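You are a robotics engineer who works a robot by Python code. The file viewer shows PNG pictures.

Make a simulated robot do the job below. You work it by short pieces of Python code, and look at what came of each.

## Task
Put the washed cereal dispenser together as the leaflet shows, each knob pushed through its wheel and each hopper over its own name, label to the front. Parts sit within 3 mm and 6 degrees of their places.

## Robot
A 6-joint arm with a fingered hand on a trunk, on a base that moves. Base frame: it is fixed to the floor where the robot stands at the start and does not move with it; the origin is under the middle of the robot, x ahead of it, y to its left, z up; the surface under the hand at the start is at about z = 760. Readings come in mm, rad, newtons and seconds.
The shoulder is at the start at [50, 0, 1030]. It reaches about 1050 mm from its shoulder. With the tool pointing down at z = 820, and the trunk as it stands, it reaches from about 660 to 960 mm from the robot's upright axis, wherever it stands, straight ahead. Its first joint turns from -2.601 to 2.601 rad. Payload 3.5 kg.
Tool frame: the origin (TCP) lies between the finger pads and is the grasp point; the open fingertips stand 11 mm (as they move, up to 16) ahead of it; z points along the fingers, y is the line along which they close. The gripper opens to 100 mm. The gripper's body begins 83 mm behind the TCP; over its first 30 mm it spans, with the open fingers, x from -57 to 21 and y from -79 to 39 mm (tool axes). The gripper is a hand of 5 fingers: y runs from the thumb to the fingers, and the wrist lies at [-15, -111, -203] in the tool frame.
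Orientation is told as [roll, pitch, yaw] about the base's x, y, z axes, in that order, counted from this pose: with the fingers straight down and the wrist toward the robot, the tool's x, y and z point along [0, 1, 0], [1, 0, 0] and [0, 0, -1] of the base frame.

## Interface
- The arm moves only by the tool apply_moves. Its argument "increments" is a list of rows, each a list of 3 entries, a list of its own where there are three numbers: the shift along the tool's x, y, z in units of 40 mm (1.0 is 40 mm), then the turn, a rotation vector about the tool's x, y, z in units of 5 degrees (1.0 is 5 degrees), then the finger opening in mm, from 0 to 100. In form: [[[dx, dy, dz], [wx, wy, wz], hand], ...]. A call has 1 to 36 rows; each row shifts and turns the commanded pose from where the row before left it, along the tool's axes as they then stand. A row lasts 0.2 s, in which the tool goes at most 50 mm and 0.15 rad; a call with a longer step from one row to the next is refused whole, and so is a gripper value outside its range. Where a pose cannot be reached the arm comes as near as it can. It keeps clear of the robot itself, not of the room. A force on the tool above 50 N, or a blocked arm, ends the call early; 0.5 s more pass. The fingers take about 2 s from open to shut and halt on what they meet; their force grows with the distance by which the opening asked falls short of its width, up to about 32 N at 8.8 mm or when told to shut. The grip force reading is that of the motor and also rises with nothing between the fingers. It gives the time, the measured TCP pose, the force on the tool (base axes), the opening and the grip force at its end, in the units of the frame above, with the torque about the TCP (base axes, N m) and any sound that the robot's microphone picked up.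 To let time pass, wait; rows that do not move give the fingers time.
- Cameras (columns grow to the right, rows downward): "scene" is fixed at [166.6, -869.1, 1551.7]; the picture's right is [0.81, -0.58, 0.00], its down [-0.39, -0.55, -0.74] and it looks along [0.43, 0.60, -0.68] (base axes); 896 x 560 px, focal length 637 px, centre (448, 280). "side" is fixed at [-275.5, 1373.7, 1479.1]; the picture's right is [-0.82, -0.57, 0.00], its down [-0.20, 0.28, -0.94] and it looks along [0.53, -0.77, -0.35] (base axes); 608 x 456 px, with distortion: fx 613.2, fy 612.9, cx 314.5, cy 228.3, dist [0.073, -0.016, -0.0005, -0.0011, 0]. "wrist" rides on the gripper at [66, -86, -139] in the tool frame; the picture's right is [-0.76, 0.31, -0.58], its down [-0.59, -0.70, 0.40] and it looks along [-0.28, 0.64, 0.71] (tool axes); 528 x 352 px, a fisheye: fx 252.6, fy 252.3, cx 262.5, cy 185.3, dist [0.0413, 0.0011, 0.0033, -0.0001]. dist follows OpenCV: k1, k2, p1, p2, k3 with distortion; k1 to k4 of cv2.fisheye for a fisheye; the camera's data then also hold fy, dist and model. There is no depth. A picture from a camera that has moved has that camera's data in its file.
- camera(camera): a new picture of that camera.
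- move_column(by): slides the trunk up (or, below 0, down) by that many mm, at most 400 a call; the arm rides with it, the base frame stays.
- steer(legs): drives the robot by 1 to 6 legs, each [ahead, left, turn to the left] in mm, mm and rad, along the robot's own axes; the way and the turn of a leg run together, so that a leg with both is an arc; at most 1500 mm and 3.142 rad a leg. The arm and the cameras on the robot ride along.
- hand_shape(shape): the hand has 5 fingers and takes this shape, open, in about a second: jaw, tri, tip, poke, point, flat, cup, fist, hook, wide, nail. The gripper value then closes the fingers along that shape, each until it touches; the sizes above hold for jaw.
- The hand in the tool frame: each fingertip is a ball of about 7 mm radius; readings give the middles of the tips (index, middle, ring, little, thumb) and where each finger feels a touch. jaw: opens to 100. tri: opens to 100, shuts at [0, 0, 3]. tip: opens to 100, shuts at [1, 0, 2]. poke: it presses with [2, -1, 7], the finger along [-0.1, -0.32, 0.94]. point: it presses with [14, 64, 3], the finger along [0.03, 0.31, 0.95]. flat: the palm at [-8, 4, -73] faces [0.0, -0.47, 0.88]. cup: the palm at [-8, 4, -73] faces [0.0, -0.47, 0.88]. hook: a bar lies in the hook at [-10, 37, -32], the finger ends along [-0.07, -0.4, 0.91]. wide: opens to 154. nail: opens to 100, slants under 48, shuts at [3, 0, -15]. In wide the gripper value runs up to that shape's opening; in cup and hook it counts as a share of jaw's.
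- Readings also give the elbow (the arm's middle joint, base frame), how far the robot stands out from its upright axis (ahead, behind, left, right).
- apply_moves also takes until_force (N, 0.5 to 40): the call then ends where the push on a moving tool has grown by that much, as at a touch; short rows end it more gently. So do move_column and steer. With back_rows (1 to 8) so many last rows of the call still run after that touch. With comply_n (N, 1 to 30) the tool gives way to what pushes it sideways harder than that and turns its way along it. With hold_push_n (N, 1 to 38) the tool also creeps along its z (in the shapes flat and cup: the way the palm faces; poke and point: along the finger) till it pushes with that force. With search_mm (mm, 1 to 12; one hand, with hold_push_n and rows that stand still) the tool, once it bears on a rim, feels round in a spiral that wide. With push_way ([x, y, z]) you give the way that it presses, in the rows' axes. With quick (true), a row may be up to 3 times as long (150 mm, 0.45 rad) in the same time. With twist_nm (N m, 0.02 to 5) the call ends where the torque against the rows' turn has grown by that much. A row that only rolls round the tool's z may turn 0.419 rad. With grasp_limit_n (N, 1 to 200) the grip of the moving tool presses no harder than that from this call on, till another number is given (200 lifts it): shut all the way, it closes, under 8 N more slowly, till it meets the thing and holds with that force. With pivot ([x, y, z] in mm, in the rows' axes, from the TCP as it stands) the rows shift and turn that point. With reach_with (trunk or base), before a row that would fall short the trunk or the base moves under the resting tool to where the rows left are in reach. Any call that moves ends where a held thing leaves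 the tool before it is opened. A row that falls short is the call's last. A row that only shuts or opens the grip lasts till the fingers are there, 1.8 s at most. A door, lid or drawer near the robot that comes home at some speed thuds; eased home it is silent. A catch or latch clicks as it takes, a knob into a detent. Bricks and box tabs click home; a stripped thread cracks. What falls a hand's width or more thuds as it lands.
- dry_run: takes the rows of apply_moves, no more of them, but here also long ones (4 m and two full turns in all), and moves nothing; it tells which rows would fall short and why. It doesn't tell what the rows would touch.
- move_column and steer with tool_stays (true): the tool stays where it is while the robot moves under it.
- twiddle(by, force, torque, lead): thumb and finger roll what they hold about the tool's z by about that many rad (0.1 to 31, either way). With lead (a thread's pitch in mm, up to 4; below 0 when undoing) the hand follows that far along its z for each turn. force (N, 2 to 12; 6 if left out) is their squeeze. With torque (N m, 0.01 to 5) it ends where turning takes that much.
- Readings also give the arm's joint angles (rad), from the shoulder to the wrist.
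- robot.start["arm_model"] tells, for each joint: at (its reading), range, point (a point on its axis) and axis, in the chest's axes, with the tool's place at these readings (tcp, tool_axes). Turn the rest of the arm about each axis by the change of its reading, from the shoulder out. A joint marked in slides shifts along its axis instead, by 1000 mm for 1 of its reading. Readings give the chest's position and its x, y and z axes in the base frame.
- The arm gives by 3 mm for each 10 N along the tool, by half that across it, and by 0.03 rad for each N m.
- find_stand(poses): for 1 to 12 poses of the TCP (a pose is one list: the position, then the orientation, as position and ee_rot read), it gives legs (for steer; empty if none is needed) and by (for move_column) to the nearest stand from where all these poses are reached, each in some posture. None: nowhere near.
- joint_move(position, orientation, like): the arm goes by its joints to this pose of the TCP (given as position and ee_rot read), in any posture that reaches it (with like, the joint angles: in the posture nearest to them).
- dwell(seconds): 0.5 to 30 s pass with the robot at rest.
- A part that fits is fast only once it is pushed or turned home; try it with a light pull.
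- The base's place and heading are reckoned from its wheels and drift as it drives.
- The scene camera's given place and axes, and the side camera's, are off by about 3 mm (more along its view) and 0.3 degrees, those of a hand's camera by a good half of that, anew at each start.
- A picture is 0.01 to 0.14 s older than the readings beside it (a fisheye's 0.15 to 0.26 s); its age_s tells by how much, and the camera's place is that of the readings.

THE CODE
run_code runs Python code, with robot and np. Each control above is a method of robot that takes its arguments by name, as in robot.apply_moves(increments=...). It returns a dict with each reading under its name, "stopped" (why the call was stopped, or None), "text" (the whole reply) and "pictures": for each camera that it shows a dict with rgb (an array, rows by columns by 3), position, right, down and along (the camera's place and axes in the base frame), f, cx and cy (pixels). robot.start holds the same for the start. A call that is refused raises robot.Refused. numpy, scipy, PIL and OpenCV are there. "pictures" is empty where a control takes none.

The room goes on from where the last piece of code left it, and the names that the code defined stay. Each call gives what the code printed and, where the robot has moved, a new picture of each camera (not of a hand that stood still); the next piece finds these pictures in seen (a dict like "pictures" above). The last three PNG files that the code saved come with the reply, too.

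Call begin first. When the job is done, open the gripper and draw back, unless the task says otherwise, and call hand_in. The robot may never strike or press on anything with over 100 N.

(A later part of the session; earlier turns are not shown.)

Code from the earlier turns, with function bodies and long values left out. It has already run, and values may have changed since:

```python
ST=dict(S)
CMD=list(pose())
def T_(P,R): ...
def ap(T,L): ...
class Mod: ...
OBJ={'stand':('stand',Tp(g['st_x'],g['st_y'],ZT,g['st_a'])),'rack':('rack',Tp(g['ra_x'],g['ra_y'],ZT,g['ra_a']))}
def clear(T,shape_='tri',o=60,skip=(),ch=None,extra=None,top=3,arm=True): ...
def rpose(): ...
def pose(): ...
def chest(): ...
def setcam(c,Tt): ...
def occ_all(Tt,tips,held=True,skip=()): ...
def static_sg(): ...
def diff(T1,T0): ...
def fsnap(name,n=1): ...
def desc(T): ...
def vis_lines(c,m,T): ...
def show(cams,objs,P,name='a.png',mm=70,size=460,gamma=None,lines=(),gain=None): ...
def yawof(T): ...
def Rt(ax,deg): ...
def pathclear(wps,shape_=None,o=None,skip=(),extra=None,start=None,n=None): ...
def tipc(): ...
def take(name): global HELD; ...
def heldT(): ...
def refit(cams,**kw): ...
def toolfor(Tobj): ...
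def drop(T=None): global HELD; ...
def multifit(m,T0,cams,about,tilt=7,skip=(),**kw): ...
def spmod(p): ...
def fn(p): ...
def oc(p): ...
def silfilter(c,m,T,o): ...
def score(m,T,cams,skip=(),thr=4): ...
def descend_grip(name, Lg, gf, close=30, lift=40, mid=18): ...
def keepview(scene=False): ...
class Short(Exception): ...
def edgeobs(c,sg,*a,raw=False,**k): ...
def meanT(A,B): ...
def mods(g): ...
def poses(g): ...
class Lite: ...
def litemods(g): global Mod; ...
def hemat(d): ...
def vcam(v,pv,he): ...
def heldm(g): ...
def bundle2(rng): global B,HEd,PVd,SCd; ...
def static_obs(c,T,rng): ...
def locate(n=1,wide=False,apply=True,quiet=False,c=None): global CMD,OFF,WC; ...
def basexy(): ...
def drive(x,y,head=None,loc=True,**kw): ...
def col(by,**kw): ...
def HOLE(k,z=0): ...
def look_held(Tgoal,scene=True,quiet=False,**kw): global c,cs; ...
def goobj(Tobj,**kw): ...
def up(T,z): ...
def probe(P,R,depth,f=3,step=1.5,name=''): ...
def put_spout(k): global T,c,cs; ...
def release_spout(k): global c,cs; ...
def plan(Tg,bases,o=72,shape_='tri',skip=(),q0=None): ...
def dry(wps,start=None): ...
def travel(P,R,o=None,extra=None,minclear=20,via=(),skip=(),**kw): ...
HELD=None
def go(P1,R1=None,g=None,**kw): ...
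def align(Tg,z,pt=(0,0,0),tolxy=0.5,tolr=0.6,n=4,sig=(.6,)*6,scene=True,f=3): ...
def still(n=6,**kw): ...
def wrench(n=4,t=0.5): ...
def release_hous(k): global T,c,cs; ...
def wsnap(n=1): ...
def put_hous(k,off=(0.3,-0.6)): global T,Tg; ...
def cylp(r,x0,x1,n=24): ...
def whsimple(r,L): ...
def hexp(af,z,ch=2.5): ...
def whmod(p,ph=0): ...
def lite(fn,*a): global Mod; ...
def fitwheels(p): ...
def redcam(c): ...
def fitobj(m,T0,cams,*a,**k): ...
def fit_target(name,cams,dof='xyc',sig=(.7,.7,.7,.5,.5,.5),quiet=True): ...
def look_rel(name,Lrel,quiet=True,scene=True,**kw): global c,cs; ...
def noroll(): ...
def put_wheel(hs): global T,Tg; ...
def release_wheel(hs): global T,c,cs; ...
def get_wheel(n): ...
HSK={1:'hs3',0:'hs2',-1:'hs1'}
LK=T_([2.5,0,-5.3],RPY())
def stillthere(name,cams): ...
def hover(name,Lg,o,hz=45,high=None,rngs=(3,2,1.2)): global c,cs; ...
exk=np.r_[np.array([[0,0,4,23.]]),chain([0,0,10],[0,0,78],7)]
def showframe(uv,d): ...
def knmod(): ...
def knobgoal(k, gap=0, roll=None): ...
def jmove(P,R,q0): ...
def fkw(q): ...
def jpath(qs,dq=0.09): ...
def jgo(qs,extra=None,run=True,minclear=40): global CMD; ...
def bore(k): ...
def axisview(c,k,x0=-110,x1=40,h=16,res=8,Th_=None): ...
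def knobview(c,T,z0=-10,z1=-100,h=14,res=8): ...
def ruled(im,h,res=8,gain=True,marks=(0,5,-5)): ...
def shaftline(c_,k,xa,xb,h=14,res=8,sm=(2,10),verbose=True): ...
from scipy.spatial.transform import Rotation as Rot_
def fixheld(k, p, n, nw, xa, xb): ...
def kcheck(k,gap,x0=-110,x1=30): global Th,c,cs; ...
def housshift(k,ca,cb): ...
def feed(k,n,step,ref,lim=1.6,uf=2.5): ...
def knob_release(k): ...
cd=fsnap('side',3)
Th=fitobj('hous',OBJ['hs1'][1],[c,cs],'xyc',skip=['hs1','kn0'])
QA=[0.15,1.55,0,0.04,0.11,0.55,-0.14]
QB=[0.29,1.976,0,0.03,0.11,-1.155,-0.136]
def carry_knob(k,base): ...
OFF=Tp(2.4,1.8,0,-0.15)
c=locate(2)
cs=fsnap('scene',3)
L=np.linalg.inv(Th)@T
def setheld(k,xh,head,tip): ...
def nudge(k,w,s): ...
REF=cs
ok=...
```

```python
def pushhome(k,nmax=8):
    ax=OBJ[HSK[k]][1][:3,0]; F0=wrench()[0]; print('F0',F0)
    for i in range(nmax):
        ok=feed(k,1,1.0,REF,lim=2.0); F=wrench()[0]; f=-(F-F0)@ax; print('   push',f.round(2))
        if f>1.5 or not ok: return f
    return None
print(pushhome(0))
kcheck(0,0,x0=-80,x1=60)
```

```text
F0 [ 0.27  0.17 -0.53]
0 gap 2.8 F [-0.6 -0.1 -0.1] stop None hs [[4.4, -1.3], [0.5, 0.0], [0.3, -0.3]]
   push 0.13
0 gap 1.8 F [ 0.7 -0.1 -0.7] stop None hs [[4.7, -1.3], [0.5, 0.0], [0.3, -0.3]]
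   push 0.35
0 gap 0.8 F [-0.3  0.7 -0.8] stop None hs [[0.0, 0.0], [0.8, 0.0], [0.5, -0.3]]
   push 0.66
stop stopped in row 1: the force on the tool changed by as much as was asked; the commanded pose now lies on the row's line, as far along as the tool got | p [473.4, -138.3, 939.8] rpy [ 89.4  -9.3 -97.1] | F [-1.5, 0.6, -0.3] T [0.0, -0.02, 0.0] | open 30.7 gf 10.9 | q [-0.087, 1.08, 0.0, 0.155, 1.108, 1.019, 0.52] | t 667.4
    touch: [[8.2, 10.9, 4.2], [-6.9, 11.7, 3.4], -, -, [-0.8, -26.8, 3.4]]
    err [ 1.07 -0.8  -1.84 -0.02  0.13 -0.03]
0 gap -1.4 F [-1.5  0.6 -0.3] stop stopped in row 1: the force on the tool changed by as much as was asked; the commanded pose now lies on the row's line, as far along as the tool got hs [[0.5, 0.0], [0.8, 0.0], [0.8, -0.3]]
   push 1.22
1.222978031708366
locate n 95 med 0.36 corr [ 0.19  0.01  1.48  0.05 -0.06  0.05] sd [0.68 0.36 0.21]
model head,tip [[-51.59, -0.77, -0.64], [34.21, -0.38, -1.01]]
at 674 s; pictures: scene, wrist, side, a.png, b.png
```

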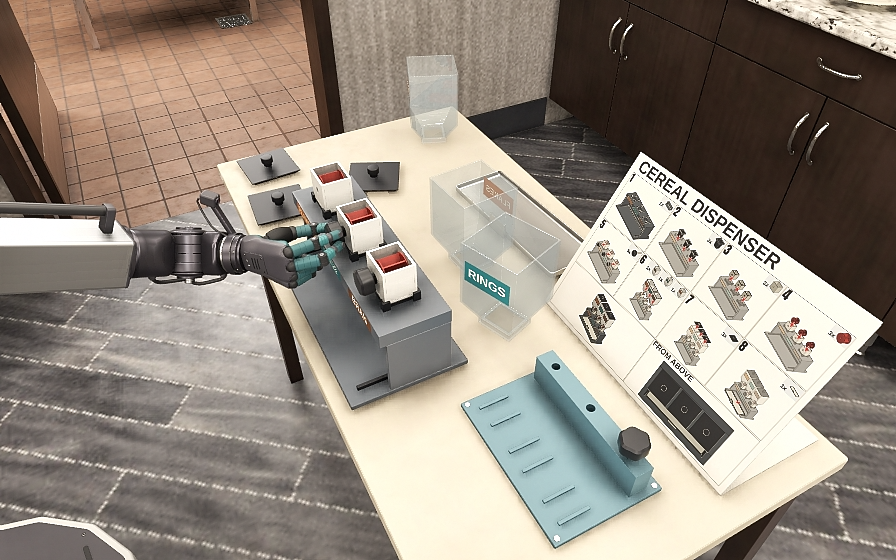

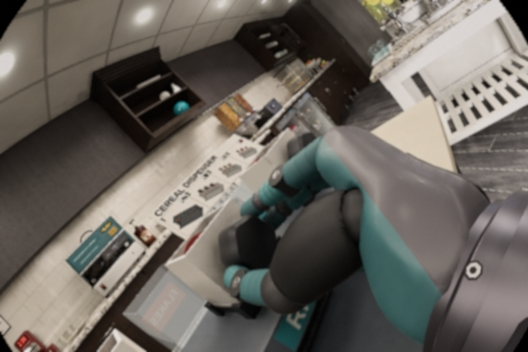

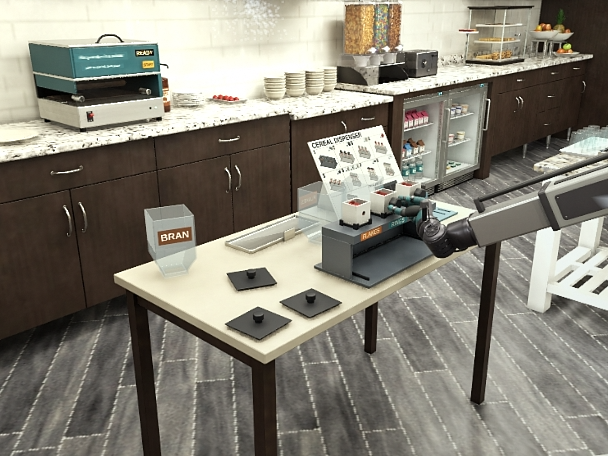

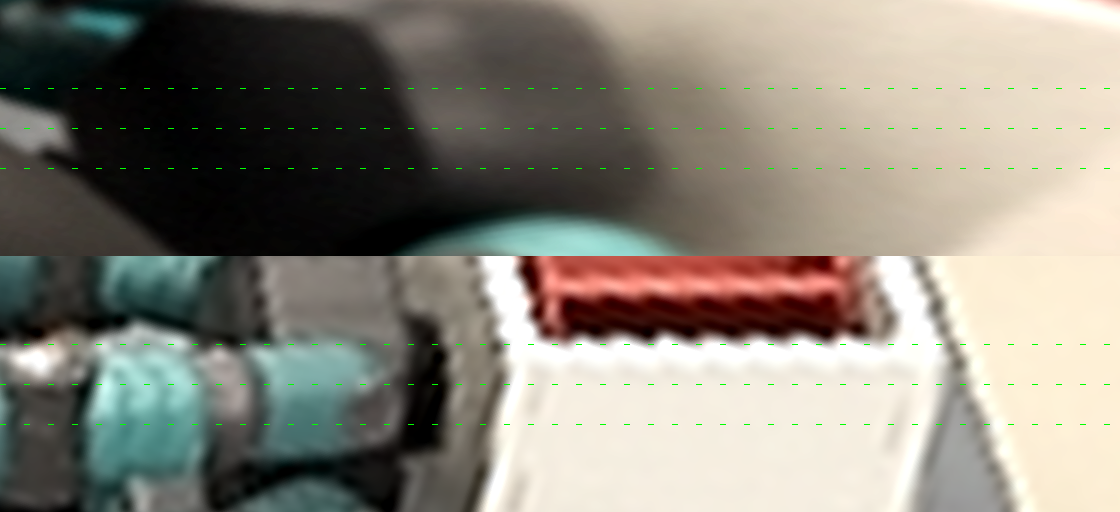

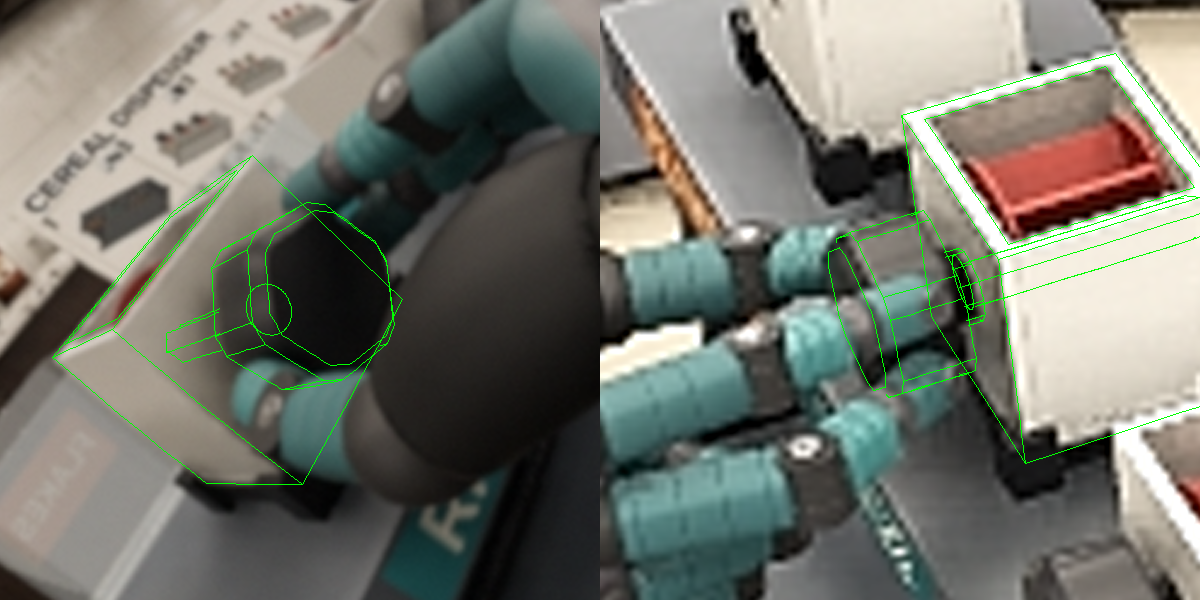

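```python
ax=OBJ['hs2'][1][:3,0]
go(CMD[0]+ax*0.6,step=2,quiet=True); print(wrench(), housshift(0,REF,fsnap('scene')).round(1).tolist())
knob_release(0)
def knob_verify(k,nm):
    global c,cs,cd
    c=locate(); cs=fsnap('scene',3); cd=fsnap('side',3); hn=HSK[k]
    Th=fitobj('hous',OBJ[hn][1],[c,cs],'xyc',skip=[hn,nm]); print(desc(Th),diff(Th,OBJ[hn][1]))
    OBJ[hn]=('hous',Th)
    Tk=fitobj('knobf',OBJ[nm][1],[c,cs],'xyz',skip=[nm]); print(ap(np.linalg.inv(Th)@Tk,[[0,0,0],[0,0,-27.2]])); OBJ[nm]=('knobf',Tk)
    show([c,cs,cd],[('hous',Th),('knobf',Tk)],ap(Th,[-30,0,30]),'b.png',mm=60,size=500)
    show([c,cs,cd],[],ap(Th,[-30,0,30]),'a.png',mm=60,size=500)
knob_verify(0,'kn1')
```

```text
(array([-1.25,  1.17,  0.33]), array([0.01, 0.  , 0.04])) [[0.8, 0.0], [0.8, 0.0], [0.8, -0.3]]
[(11.4, 'stand', [0, -34, 3]), (23.0, 'sp2', [0, -34, 3]), (47.4, 'hs1', [-8, 39, -9])]
stop None | p [473.1, -139.0, 939.2] rpy [ 89.4  -9.3 -97.1] | F [-0.5, 0.1, 0.6] T [-0.01, -0.02, 0.01] | open 53.8 gf 0.0 | q [-0.087, 1.079, 0.0, 0.157, 1.108, 1.019, 0.52] | t 679.1
   tips [[8.6, 32.7, 4.0], [-8.6, 33.2, 4.4], [-23.5, -17.6, -41.1], [-32.9, -16.0, -48.8], [0.3, -35.2, 2.9]]
None
locate n 136 med 0.36 corr [-0.26  0.43 -0.48 -0.07 -0.01  0.02] sd [0.76 0.5  0.3 ]
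fit hous d [ 0.7   0.65  0.    0.    0.   -0.48] sd [0.19 0.25 0.54] [(64, 0.36), (103, 0.13)]
[ 522.32 -136.36  909.37    0.      0.     -8.38] [ 0.7   0.65  0.    0.    0.   -0.48]
fit knobf d [-1.53  1.19 -0.4   0.    0.    0.  ] sd [0.32 0.25 0.19] [(48, 0.39), (33, 0.24)]
[[-53.66  -0.98  29.86]
 [-26.47  -0.64  29.74]]
at 682 s; pictures: scene, wrist, side, b.png, a.png
```

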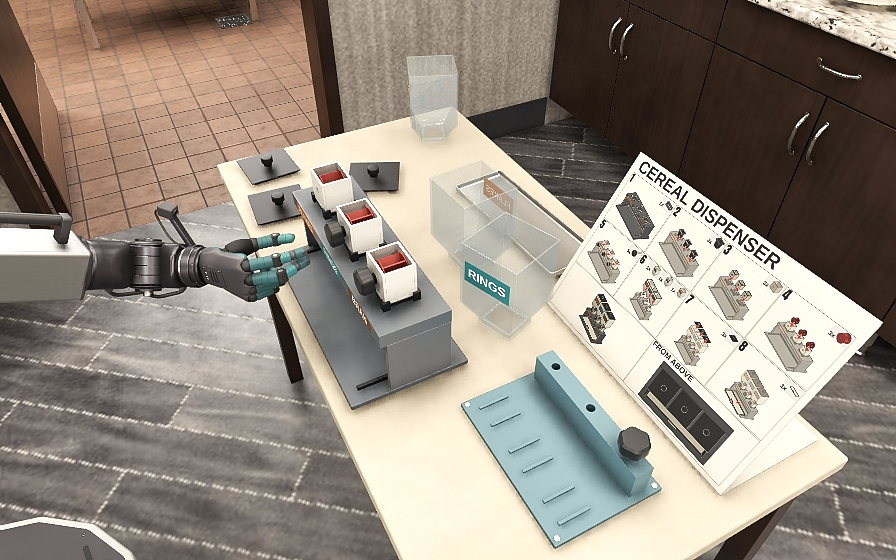

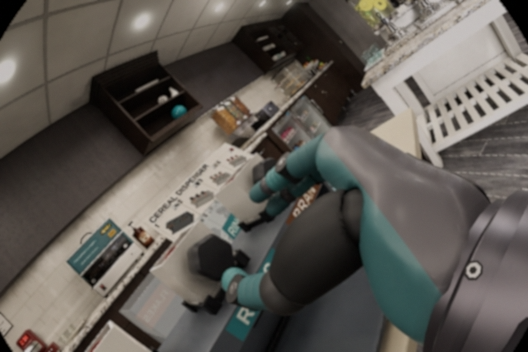

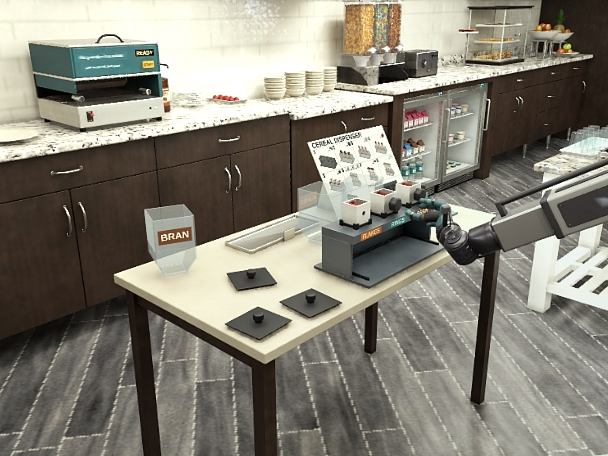

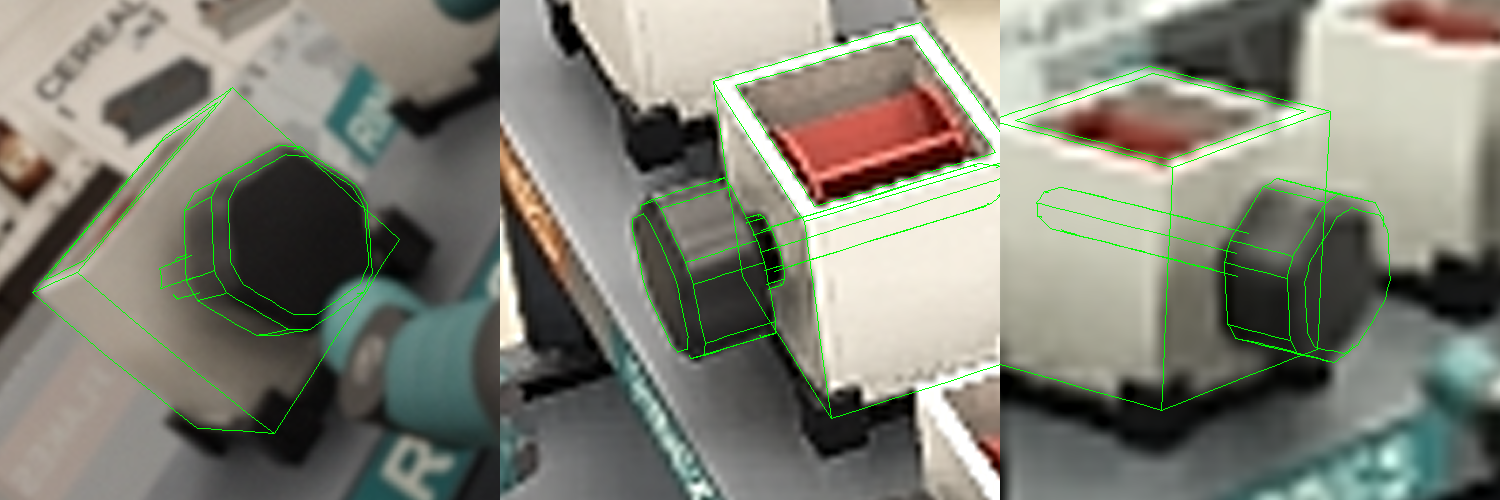

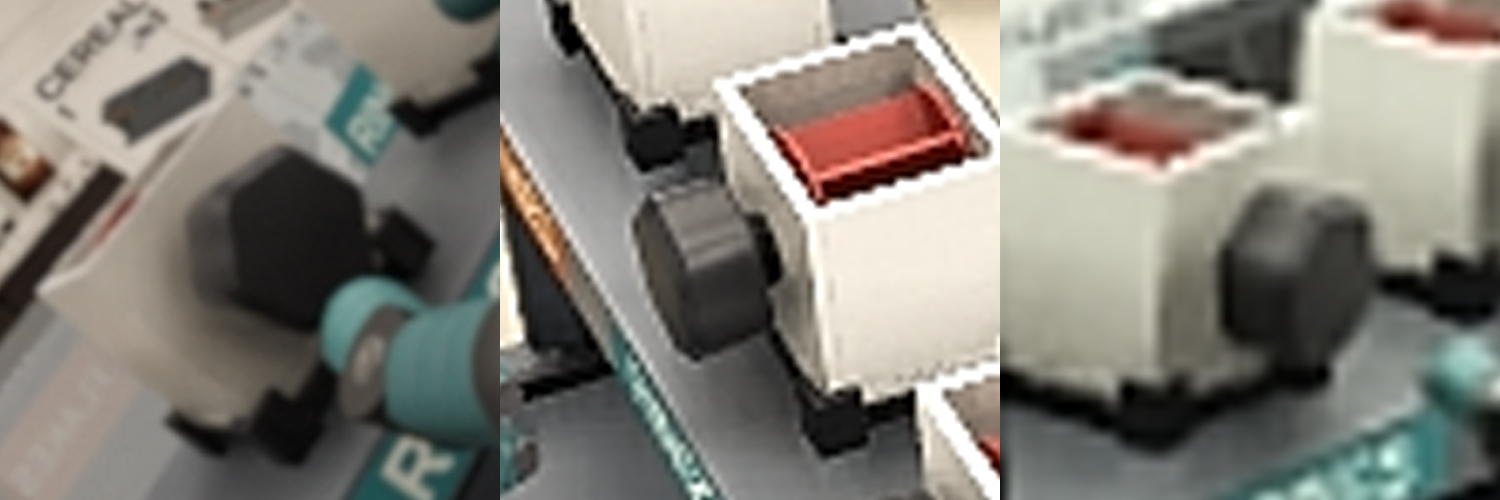

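```python
def back_vertical(k):
    ax=OBJ[HSK[k]][1][:3,0]; R=CMD[1]; P=CMD[0]
    travel(np.array([P[0]-20,P[1]+10,1060.]),R,o=52,via=[(P-ax*30+[0,0,10],R),(np.array([P[0]-35,P[1]+10,1060.]),R)])
    r=jgo([QA]); assert r is not None and not r['stopped']
    r=jgo([QB]); assert r is not None and not r['stopped']
back_vertical(0)
drive(-130,-230)
Tg=OBJ['kn2'][1]@LK
travel(np.array([590,-570,1040.]),Tg[:3,:3],o=56)
hover('kn2',LK,56,hz=35,high=925)
show([c,cs],[OBJ['kn2']],OBJ['kn2'][1][:3,3],'a.png',mm=60,size=500)
```

```text
clear (125.1, 'hs2', [0, -34, 3], array([ 395., -118., 1060.])) rows 13
every row is in reach
stop None | p [455.2, -161.3, 1285.6] rpy [ -7.9 -82.8  -3.6] | F [0.8, 0.8, 0.1] T [0.01, -0.04, 0.0] | open 53.5 gf 0.0 | q [0.15, 1.553, 0.0, 0.04, 0.106, 0.545, -0.143] | t 686.9
   err [-0.93 -0.36  0.31 -0.24  0.44  0.06]
clear (257.2, 'hs1', [0, -34, 3], array([ 445., -190., 1248.])) rows 19
every row is in reach
stop None | p [324.2, -194.4, 1230.1] rpy [  0.3 -10.8  -7.5] | F [-0.3, 0.6, 0.0] T [0.02, -0.02, 0.01] | open 53.5 gf 0.1 | q [0.29, 1.974, 0.0, 0.03, 0.115, -1.148, -0.136] | t 691.2
   err [-0.19  2.14 -1.22  0.12 -0.57  0.02]
stop None | p [513.1, -363.6, 1229.8] rpy [  0.3 -10.7  -7.5] | F [-0.2, 0.1, 1.1] T [0.0, -0.01, 0.0] | open 53.5 gf 0.0 | q [0.29, 1.974, 0.0, 0.03, 0.115, -1.15, -0.138] | t 693.1
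   base [-131.16 -235.75    1.18]
locate n 233 med 0.2 corr [-0.9   0.18 -0.06 -0.09  0.09 -0.06] sd [0.46 0.6  0.56]
   OFF [ 3.5   3.58  0.    0.    0.   -0.2 ] base [-132.01 -234.26    1.07]
hover clear (59.8, 'rack', [8, 36, 4], array([ 637., -633.,  884.]))
locate n 65 med 0.44 corr [-0.43 -0.53  0.01  0.04 -0.06  0.22] sd [0.38 0.33 0.47]
fit knob d [0.31 0.41 0.   0.   0.   0.  ] sd [0.14 0.13] [(65, 0.24), (29, 0.27)]
kn2 [ 635.08 -633.82  854.67    0.      0.     22.08] [52.50673440988865, 23.917016148243086]
at 700 s; pictures: scene, wrist, side, a.png
```

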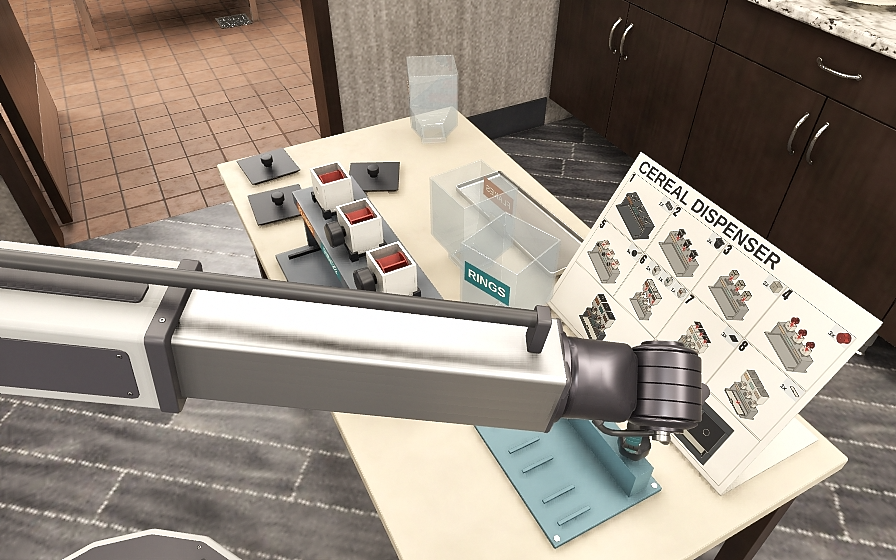

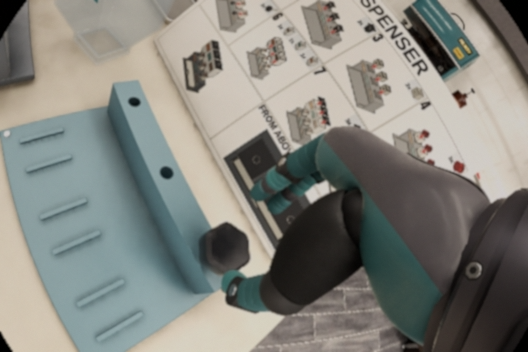

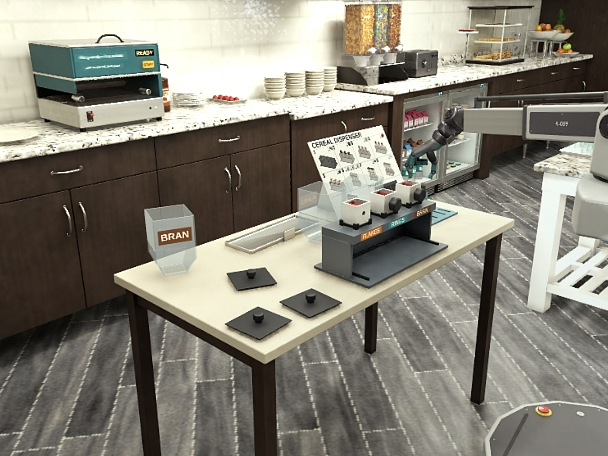

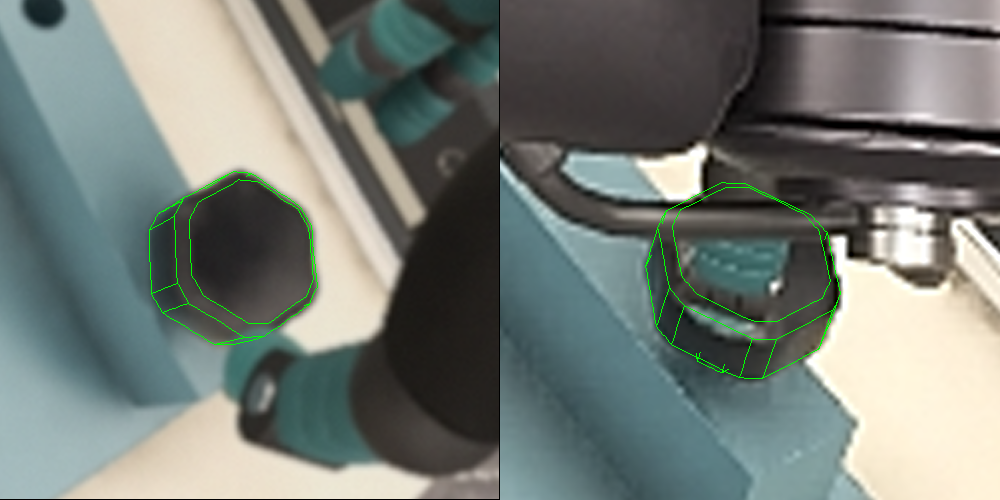

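```python
T=OBJ['kn2'][1].copy(); T[2,3]=853.8; OBJ['kn2']=('knob',T)
ok=descend_grip('kn2',LK,11,close=15,lift=8,mid=20); print(ok)
assert ok
r=go(CMD[0]+[0,0,75],step=6,until_force=4); print(r['stopped'])
HELD[1]='knobf'; print(HELD[2].round(2))
c=locate(); cs=fsnap('scene',2)
show([c,cs],[('knobf',heldT())],ap(heldT(),[0,0,-40]),'a.png',mm=70,size=550)
```

```text
clear (24.9, 'rack', [8, 36, 4], array([ 637., -633.,  848.]))
locate n 72 med 0.38 corr [ 0.09  0.74 -0.1   0.1  -0.02  0.26] sd [0.37 0.27 0.45]
fit knob d [0.2  0.19 0.   0.   0.   0.  ] sd [0.15 0.12] [(74, 0.29), (8, 0.22)]
score 60.76206649161759
stop None | p [635.8, -631.8, 848.8] rpy [ 0.1 -0.1 21.9] | F [-0.1, 0.4, -0.6] T [0.01, -0.01, 0.0] | open 56.3 gf 0.1 | q [0.648, 1.37, 0.0, 0.304, 0.616, -1.08, -1.227] | t 703.2
    err [-0.84  0.68  0.3   0.13 -0.01 -0.38]
locate n 66 med 0.29 corr [ 0.4  -0.44  0.06  0.14 -0.06 -0.29] sd [0.33 0.21 0.42]
stop None | p [636.7, -631.5, 849.6] rpy [ 0.1 -0.2 21.9] | F [0.9, 0.7, 0.6] T [0.01, -0.02, 0.01] | open 30.3 gf 11.1 | q [0.648, 1.372, 0.0, 0.305, 0.616, -1.079, -1.225] | t 705.4
    touch: [[7.4, 14.9, 3.9], [-7.0, 13.0, 4.3], -, -, [2.2, -25.2, 2.7]]
   tips [[8.4, 19.1, 4.4], [-8.0, 16.8, 3.7], [-22.2, -18.9, -49.0], [-31.4, -18.4, -58.4], [0.0, -30.2, 3.6]]
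True
stop None | p [636.8, -631.5, 934.5] rpy [ 0.  0. 22.] | F [0.5, -1.0, -0.2] T [0.02, -0.02, 0.01] | open 30.4 gf 10.9 | q [0.648, 1.477, 0.0, 0.291, 0.588, -1.168, -1.159] | t 709.8
    touch: [[8.2, 14.3, 3.7], [-6.6, 12.1, 3.8], -, -, [2.2, -24.3, 3.3]]
    err [ 0.01  0.86  2.94 -0.14  0.06  0.06]
None
[[ 0.    1.    0.    0.55]
 [ 1.   -0.    0.   -2.7 ]
 [ 0.    0.   -1.   -5.25]
 [ 0.    0.    0.    1.  ]]
locate n 54 med 0.29 corr [-0.06  0.9   1.09 -0.08  0.    0.23] sd [0.57 0.55 0.56]
at 710 s; pictures: scene, wrist, side, a.png
```

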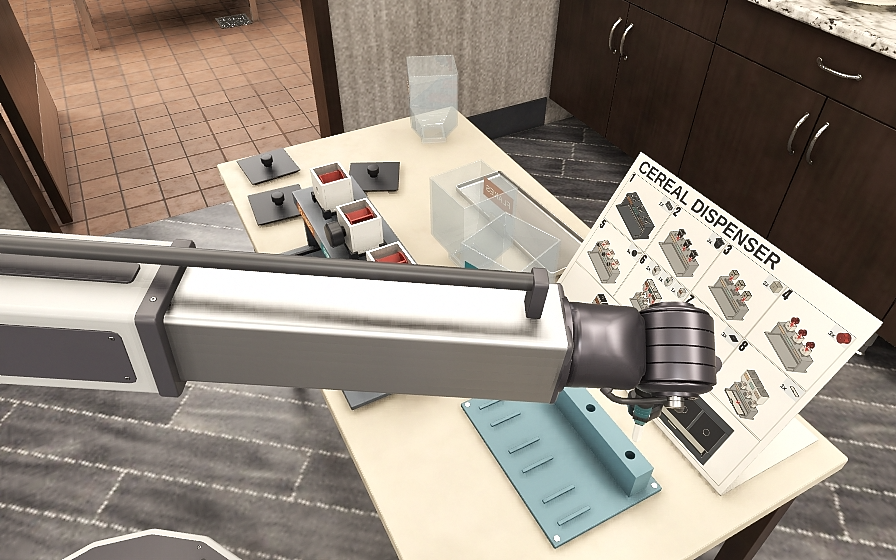

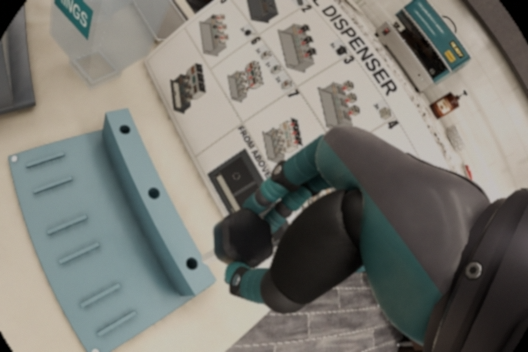

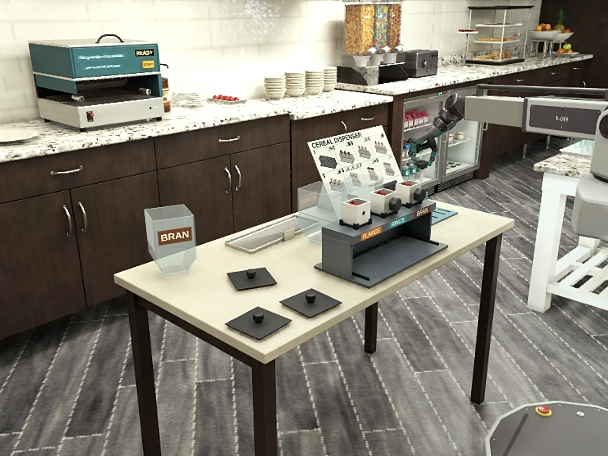

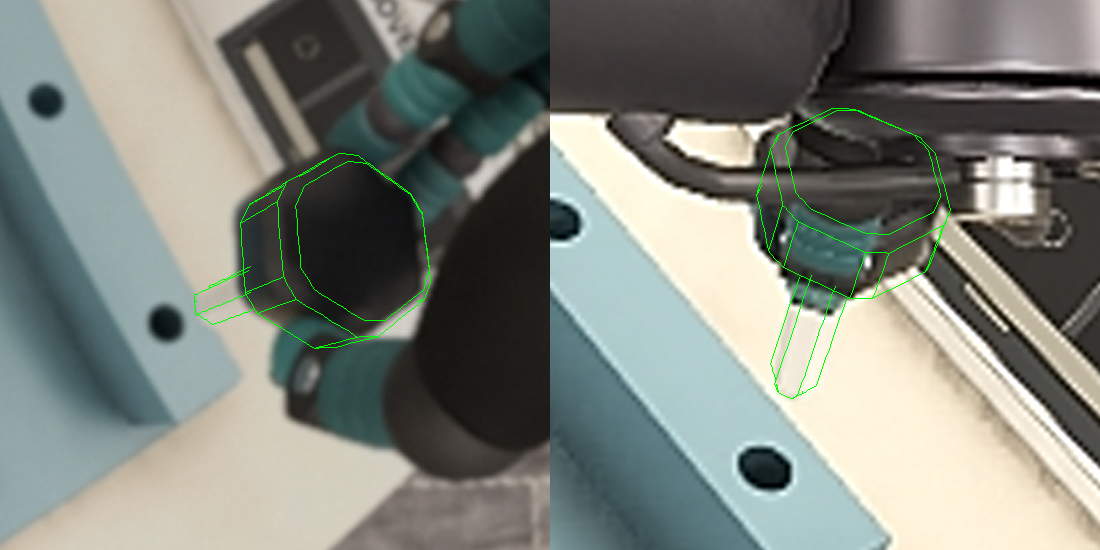

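```python
carry_knob(1,(-305,30))
P,R=toolfor(knobgoal(1,125))
travel(P,R,extra=exk,via=[(np.r_[P[:2],1040],R)]); c=locate(); print(desc(OFF))
r=goobj(knobgoal(1,80),step=10,until_force=3,quiet=True); print(r['stopped'])
kcheck(1,80,x0=-130,x1=10)
p,n,out=shaftline(cs,1,-102,-58)
T=fitobj('knobf',heldT(),[c,cs],'xyzabc',sig=(3,3,3,6,3,3)); 
L=np.linalg.inv(Th)@T; HT=ap(L,[[0,0,0],[0,0,-85.8]])-[0,0,30.9]; print(HT, diff(T,knobgoal(1,80)),HT@axisview(c,1)[1],axisview(c,1)[1])
```

```text
stop None | p [346.3, -68.0, 1229.0] rpy [ -0.4 -10.   -8.4] | F [-0.4, 0.1, -0.6] T [-0.04, -0.04, 0.01] | open 28.6 gf 7.8 | q [0.208, 1.979, 0.0, 0.028, 0.033, -1.161, -0.045] | t 718.0
    touch: [[8.0, 14.4, 3.8], [-6.7, 12.5, 4.2], -, -, [1.3, -25.8, 3.0]]
   base [-302.12   25.58    0.91]
locate n 287 med 0.2 corr [2.43 3.13 0.26 0.27 0.05 0.09] sd [0.75 0.78 0.6 ]
   OFF [ 2.95  3.26  0.    0.    0.   -0.05] base [-301.13   28.63    0.92]
clear (196.6, 'hs2', [0, 0, 78], array([ 422.,  -71., 1234.])) rows 20
every row is in reach
stop None | p [472.4, -61.0, 1284.7] rpy [ -2.9 -83.3  -6.2] | F [0.0, 0.1, 0.4] T [-0.02, 0.01, -0.01] | open 30.0 gf 11.0 | q [0.148, 1.55, 0.0, 0.038, 0.04, 0.55, -0.052] | t 722.9
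    touch: [[8.0, 15.2, 4.1], [-6.0, 11.8, 4.7], -, -, [1.2, -24.6, 3.7]]
   err [-2.32 -0.87  0.42 -0.02  0.02 -0.2 ]
[366.95   7.74 939.31]
[-0.22  1.29  0.    0.05  1.5   1.01  0.4 ] True
clear (87.5, 'hs3', [0, 0, 78], array([ 425.,    7., 1061.])) rows 17
every row is in reach
stop None | p [425.6, 3.9, 1060.9] rpy [ 90.6   8.7 -97.7] | F [-0.1, 0.3, -1.4] T [0.0, -0.01, 0.0] | open 29.2 gf 11.3 | q [-0.216, 1.286, 0.0, 0.049, 1.491, 1.011, 0.41] | t 726.7
    touch: [[7.1, 15.2, 4.0], [-5.9, 12.1, 4.0], -, -, [1.9, -24.0, 3.3]]
   err [ 3.65 -0.24 -0.14 -0.13 -0.54  0.12]
Traceback (most recent call last):
  File "code124", line 3, in <module>
    travel(P,R,extra=exk,via=[(np.r_[P[:2],1040],R)]); c=locate(); print(desc(OFF))
    ~~~~~~^^^^^^^^^^^^^^^^^^^^^^^^^^^^^^^^^^^^^^^^^^^
  File "code64", line 8, in travel
    kw.setdefault('tol',14); return go(P,R,g=o,quiet=True,via=via,**kw)
                                    ~~^^^^^^^^^^^^^^^^^^^^^^^^^^^^^^^^^
  File "code65", line 5, in go
    r=_go(P1,R1,g,**kw)
  File "code43", line 11, in go
    if not ok: raise Short(f'IK path not ok {q}')
               ^^^^^^^^^^^^^^^^^^^^^^^^^^^^^^^^^^
Short: IK path not ok [-0.25  1.22  0.   -0.    1.47  1.05  0.48]
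at 727 s; pictures: scene, wrist, side
```

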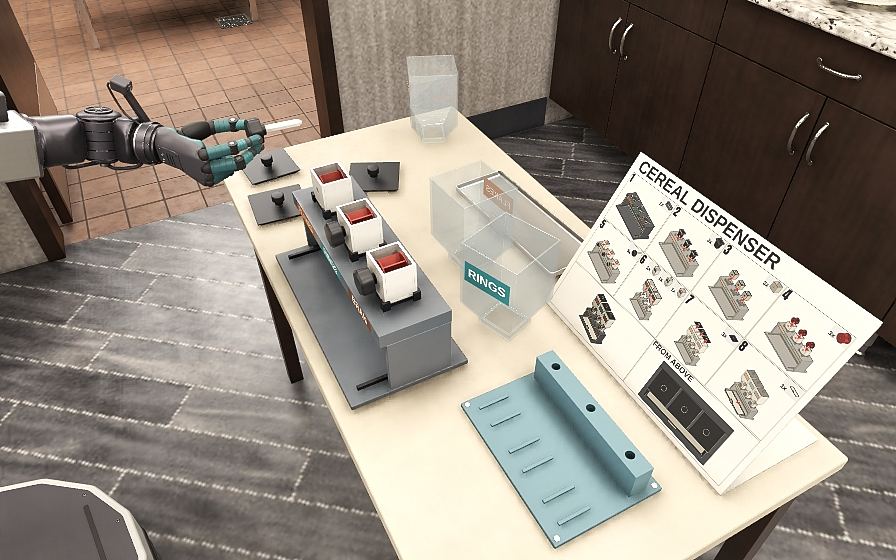

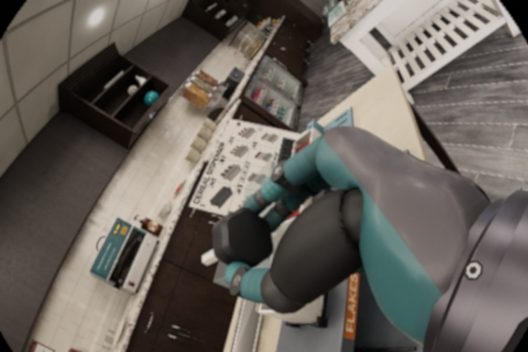

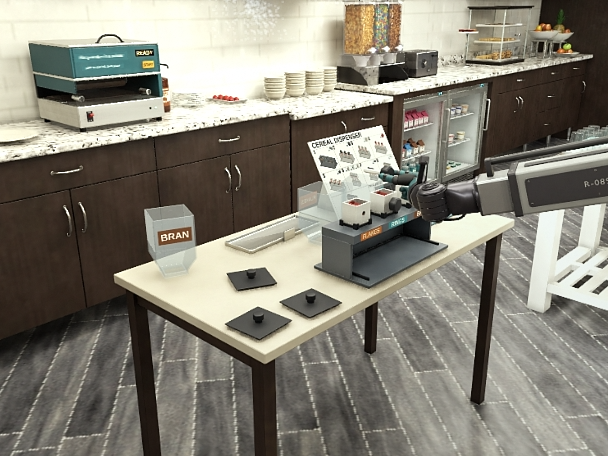

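```python
drive(-328,25,loc=False)
P,R=toolfor(knobgoal(1,115))
travel(P,R,extra=exk,via=[(np.r_[P[:2],1040],R)]); c=locate(wide=True); print(desc(OFF))
r=goobj(knobgoal(1,80),step=10,until_force=3,quiet=True); print(r['stopped'])
kcheck(1,80,x0=-130,x1=10)
p,n,out=shaftline(cs,1,-102,-58)
T=fitobj('knobf',heldT(),[c,cs],'xyzabc',sig=(3,3,3,6,3,3)); 
L=np.linalg.inv(Th)@T; HT=ap(L,[[0,0,0],[0,0,-85.8]])-[0,0,30.9]; print(HT, diff(T,knobgoal(1,80)),HT@axisview(c,1)[1],axisview(c,1)[1])
```

```text
stop None | p [397.1, 0.3, 1062.2] rpy [ 90.4   8.5 -97.8] | F [-0.1, -0.4, -0.4] T [0.03, 0.03, 0.0] | open 28.8 gf 11.0 | q [-0.215, 1.288, 0.0, 0.049, 1.492, 1.009, 0.403] | t 727.9
    touch: [[6.7, 15.2, 4.2], [-6.0, 13.2, 3.6], -, -, [0.8, -24.3, 3.1]]
   base [-328.73   25.05    0.91]
locate n 202 med 0.24 corr [6.54 0.46 0.88 0.02 0.07 0.23] sd [1.09 0.52 0.37]
[7.53 2.77 0.   0.   0.   0.1 ]
None
locate n 216 med 0.23 corr [-1.    0.15  0.1   0.02  0.08 -0.22] sd [0.69 0.39 0.3 ]
model head,tip [[-134.2, 0.03, 0.11], [-48.4, -0.3, -0.01]]
n [-0.    0.57  0.82] tilt -1.71 off at -102 -58 [5.06 3.74] w 11.875 res 0.06 19 21
fit knobf d [-2.89  4.11  3.7   5.28  0.48 -1.08] sd [0.35 0.29 0.19 2.33 0.43 0.42] [(48, 0.32), (48, 0.2)]
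[[-137.62    4.17    4.39]
 [ -51.86    2.33    2.38]] [-3.8   4.74  4.39  5.3   0.56 -1.29] [-0.03 -0.06] [ 0.   -0.73  0.69]
at 733 s; pictures: scene, wrist, side, a.png, b.png
```

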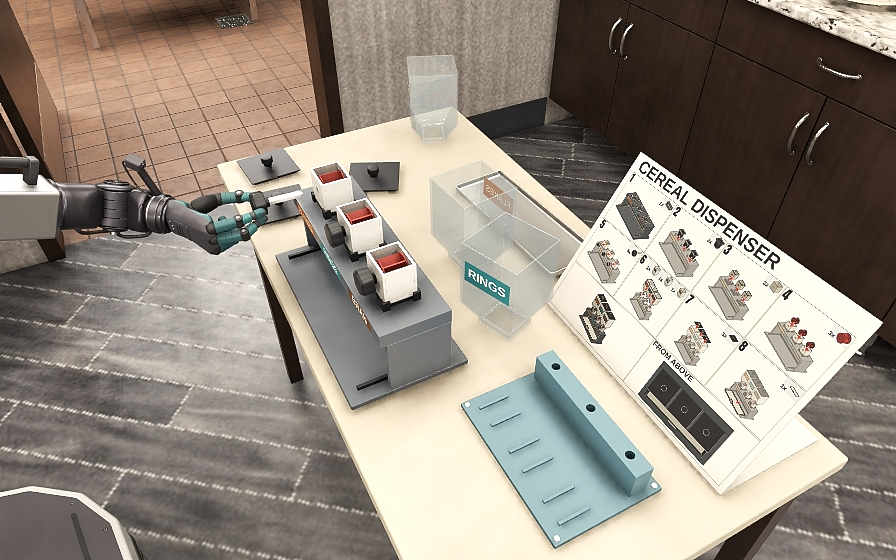

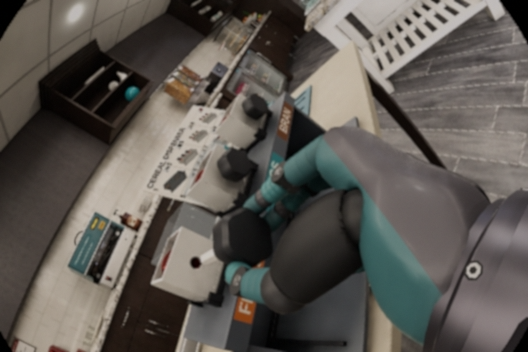

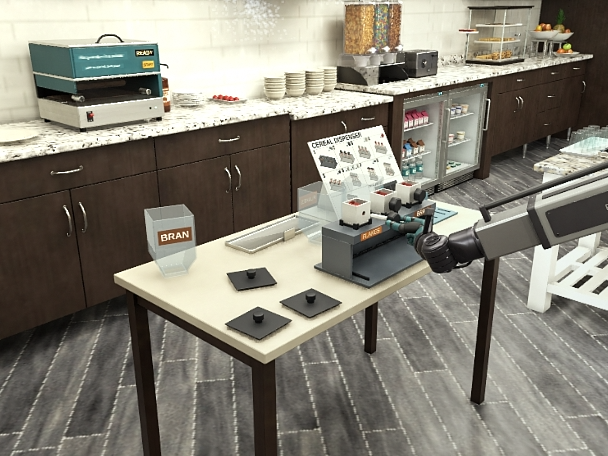

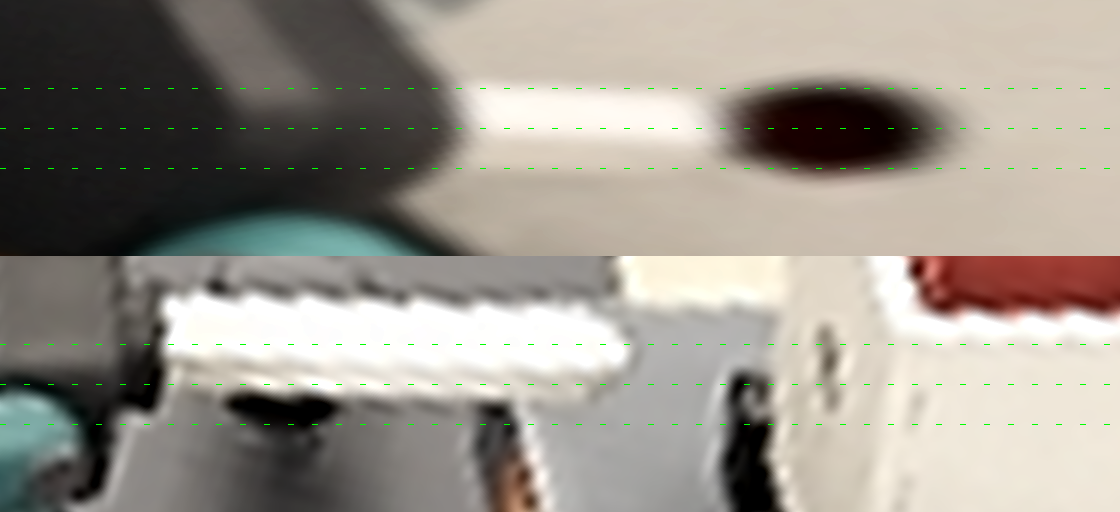

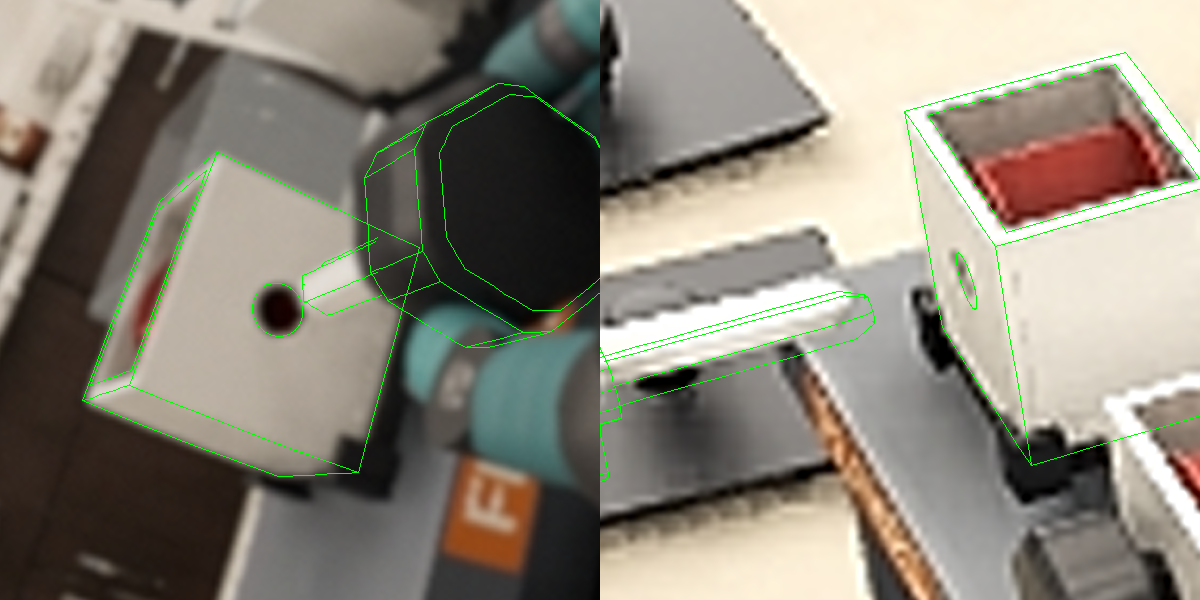

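```python
Hh=heldT(); Rr=Rot_.from_rotvec(Th[:3,0]*np.radians(5.5)).as_matrix(); Hh[:3,:3]=Rr@Hh[:3,:3]; HELD[2]=np.linalg.inv(T_(*CMD))@Hh
setheld(1,-137.3,[0.3,5.2],[0.0,2.65])
r=goobj(knobgoal(1,67),step=4,until_force=3,quiet=True); print(r['stopped'])
kcheck(1,67)
p,n,out=shaftline(cs,1,-89,-44); print(ST['joint angles'])
```

```text
head [-137.3     3.35    4.  ] shift [-3.1   3.32  3.9 ] tip [-51.5    1.84   1.95] shift [-3.1   2.12  1.99]
None
locate n 177 med 0.29 corr [-0.06 -0.37 -0.21  0.08 -0.13  0.21] sd [0.73 0.42 0.32]
model head,tip [[-120.24, -0.41, -0.21], [-34.44, -0.1, -0.04]]
n [-0.    0.57  0.82] tilt -0.14 off at -89 -44 [0.79 0.68] w 11.375 res 0.05 22 22
[-0.185, 1.068, 0.0, 0.117, 1.264, 1.042, 0.642]
at 735 s; pictures: scene, wrist, side, a.png, b.png
```

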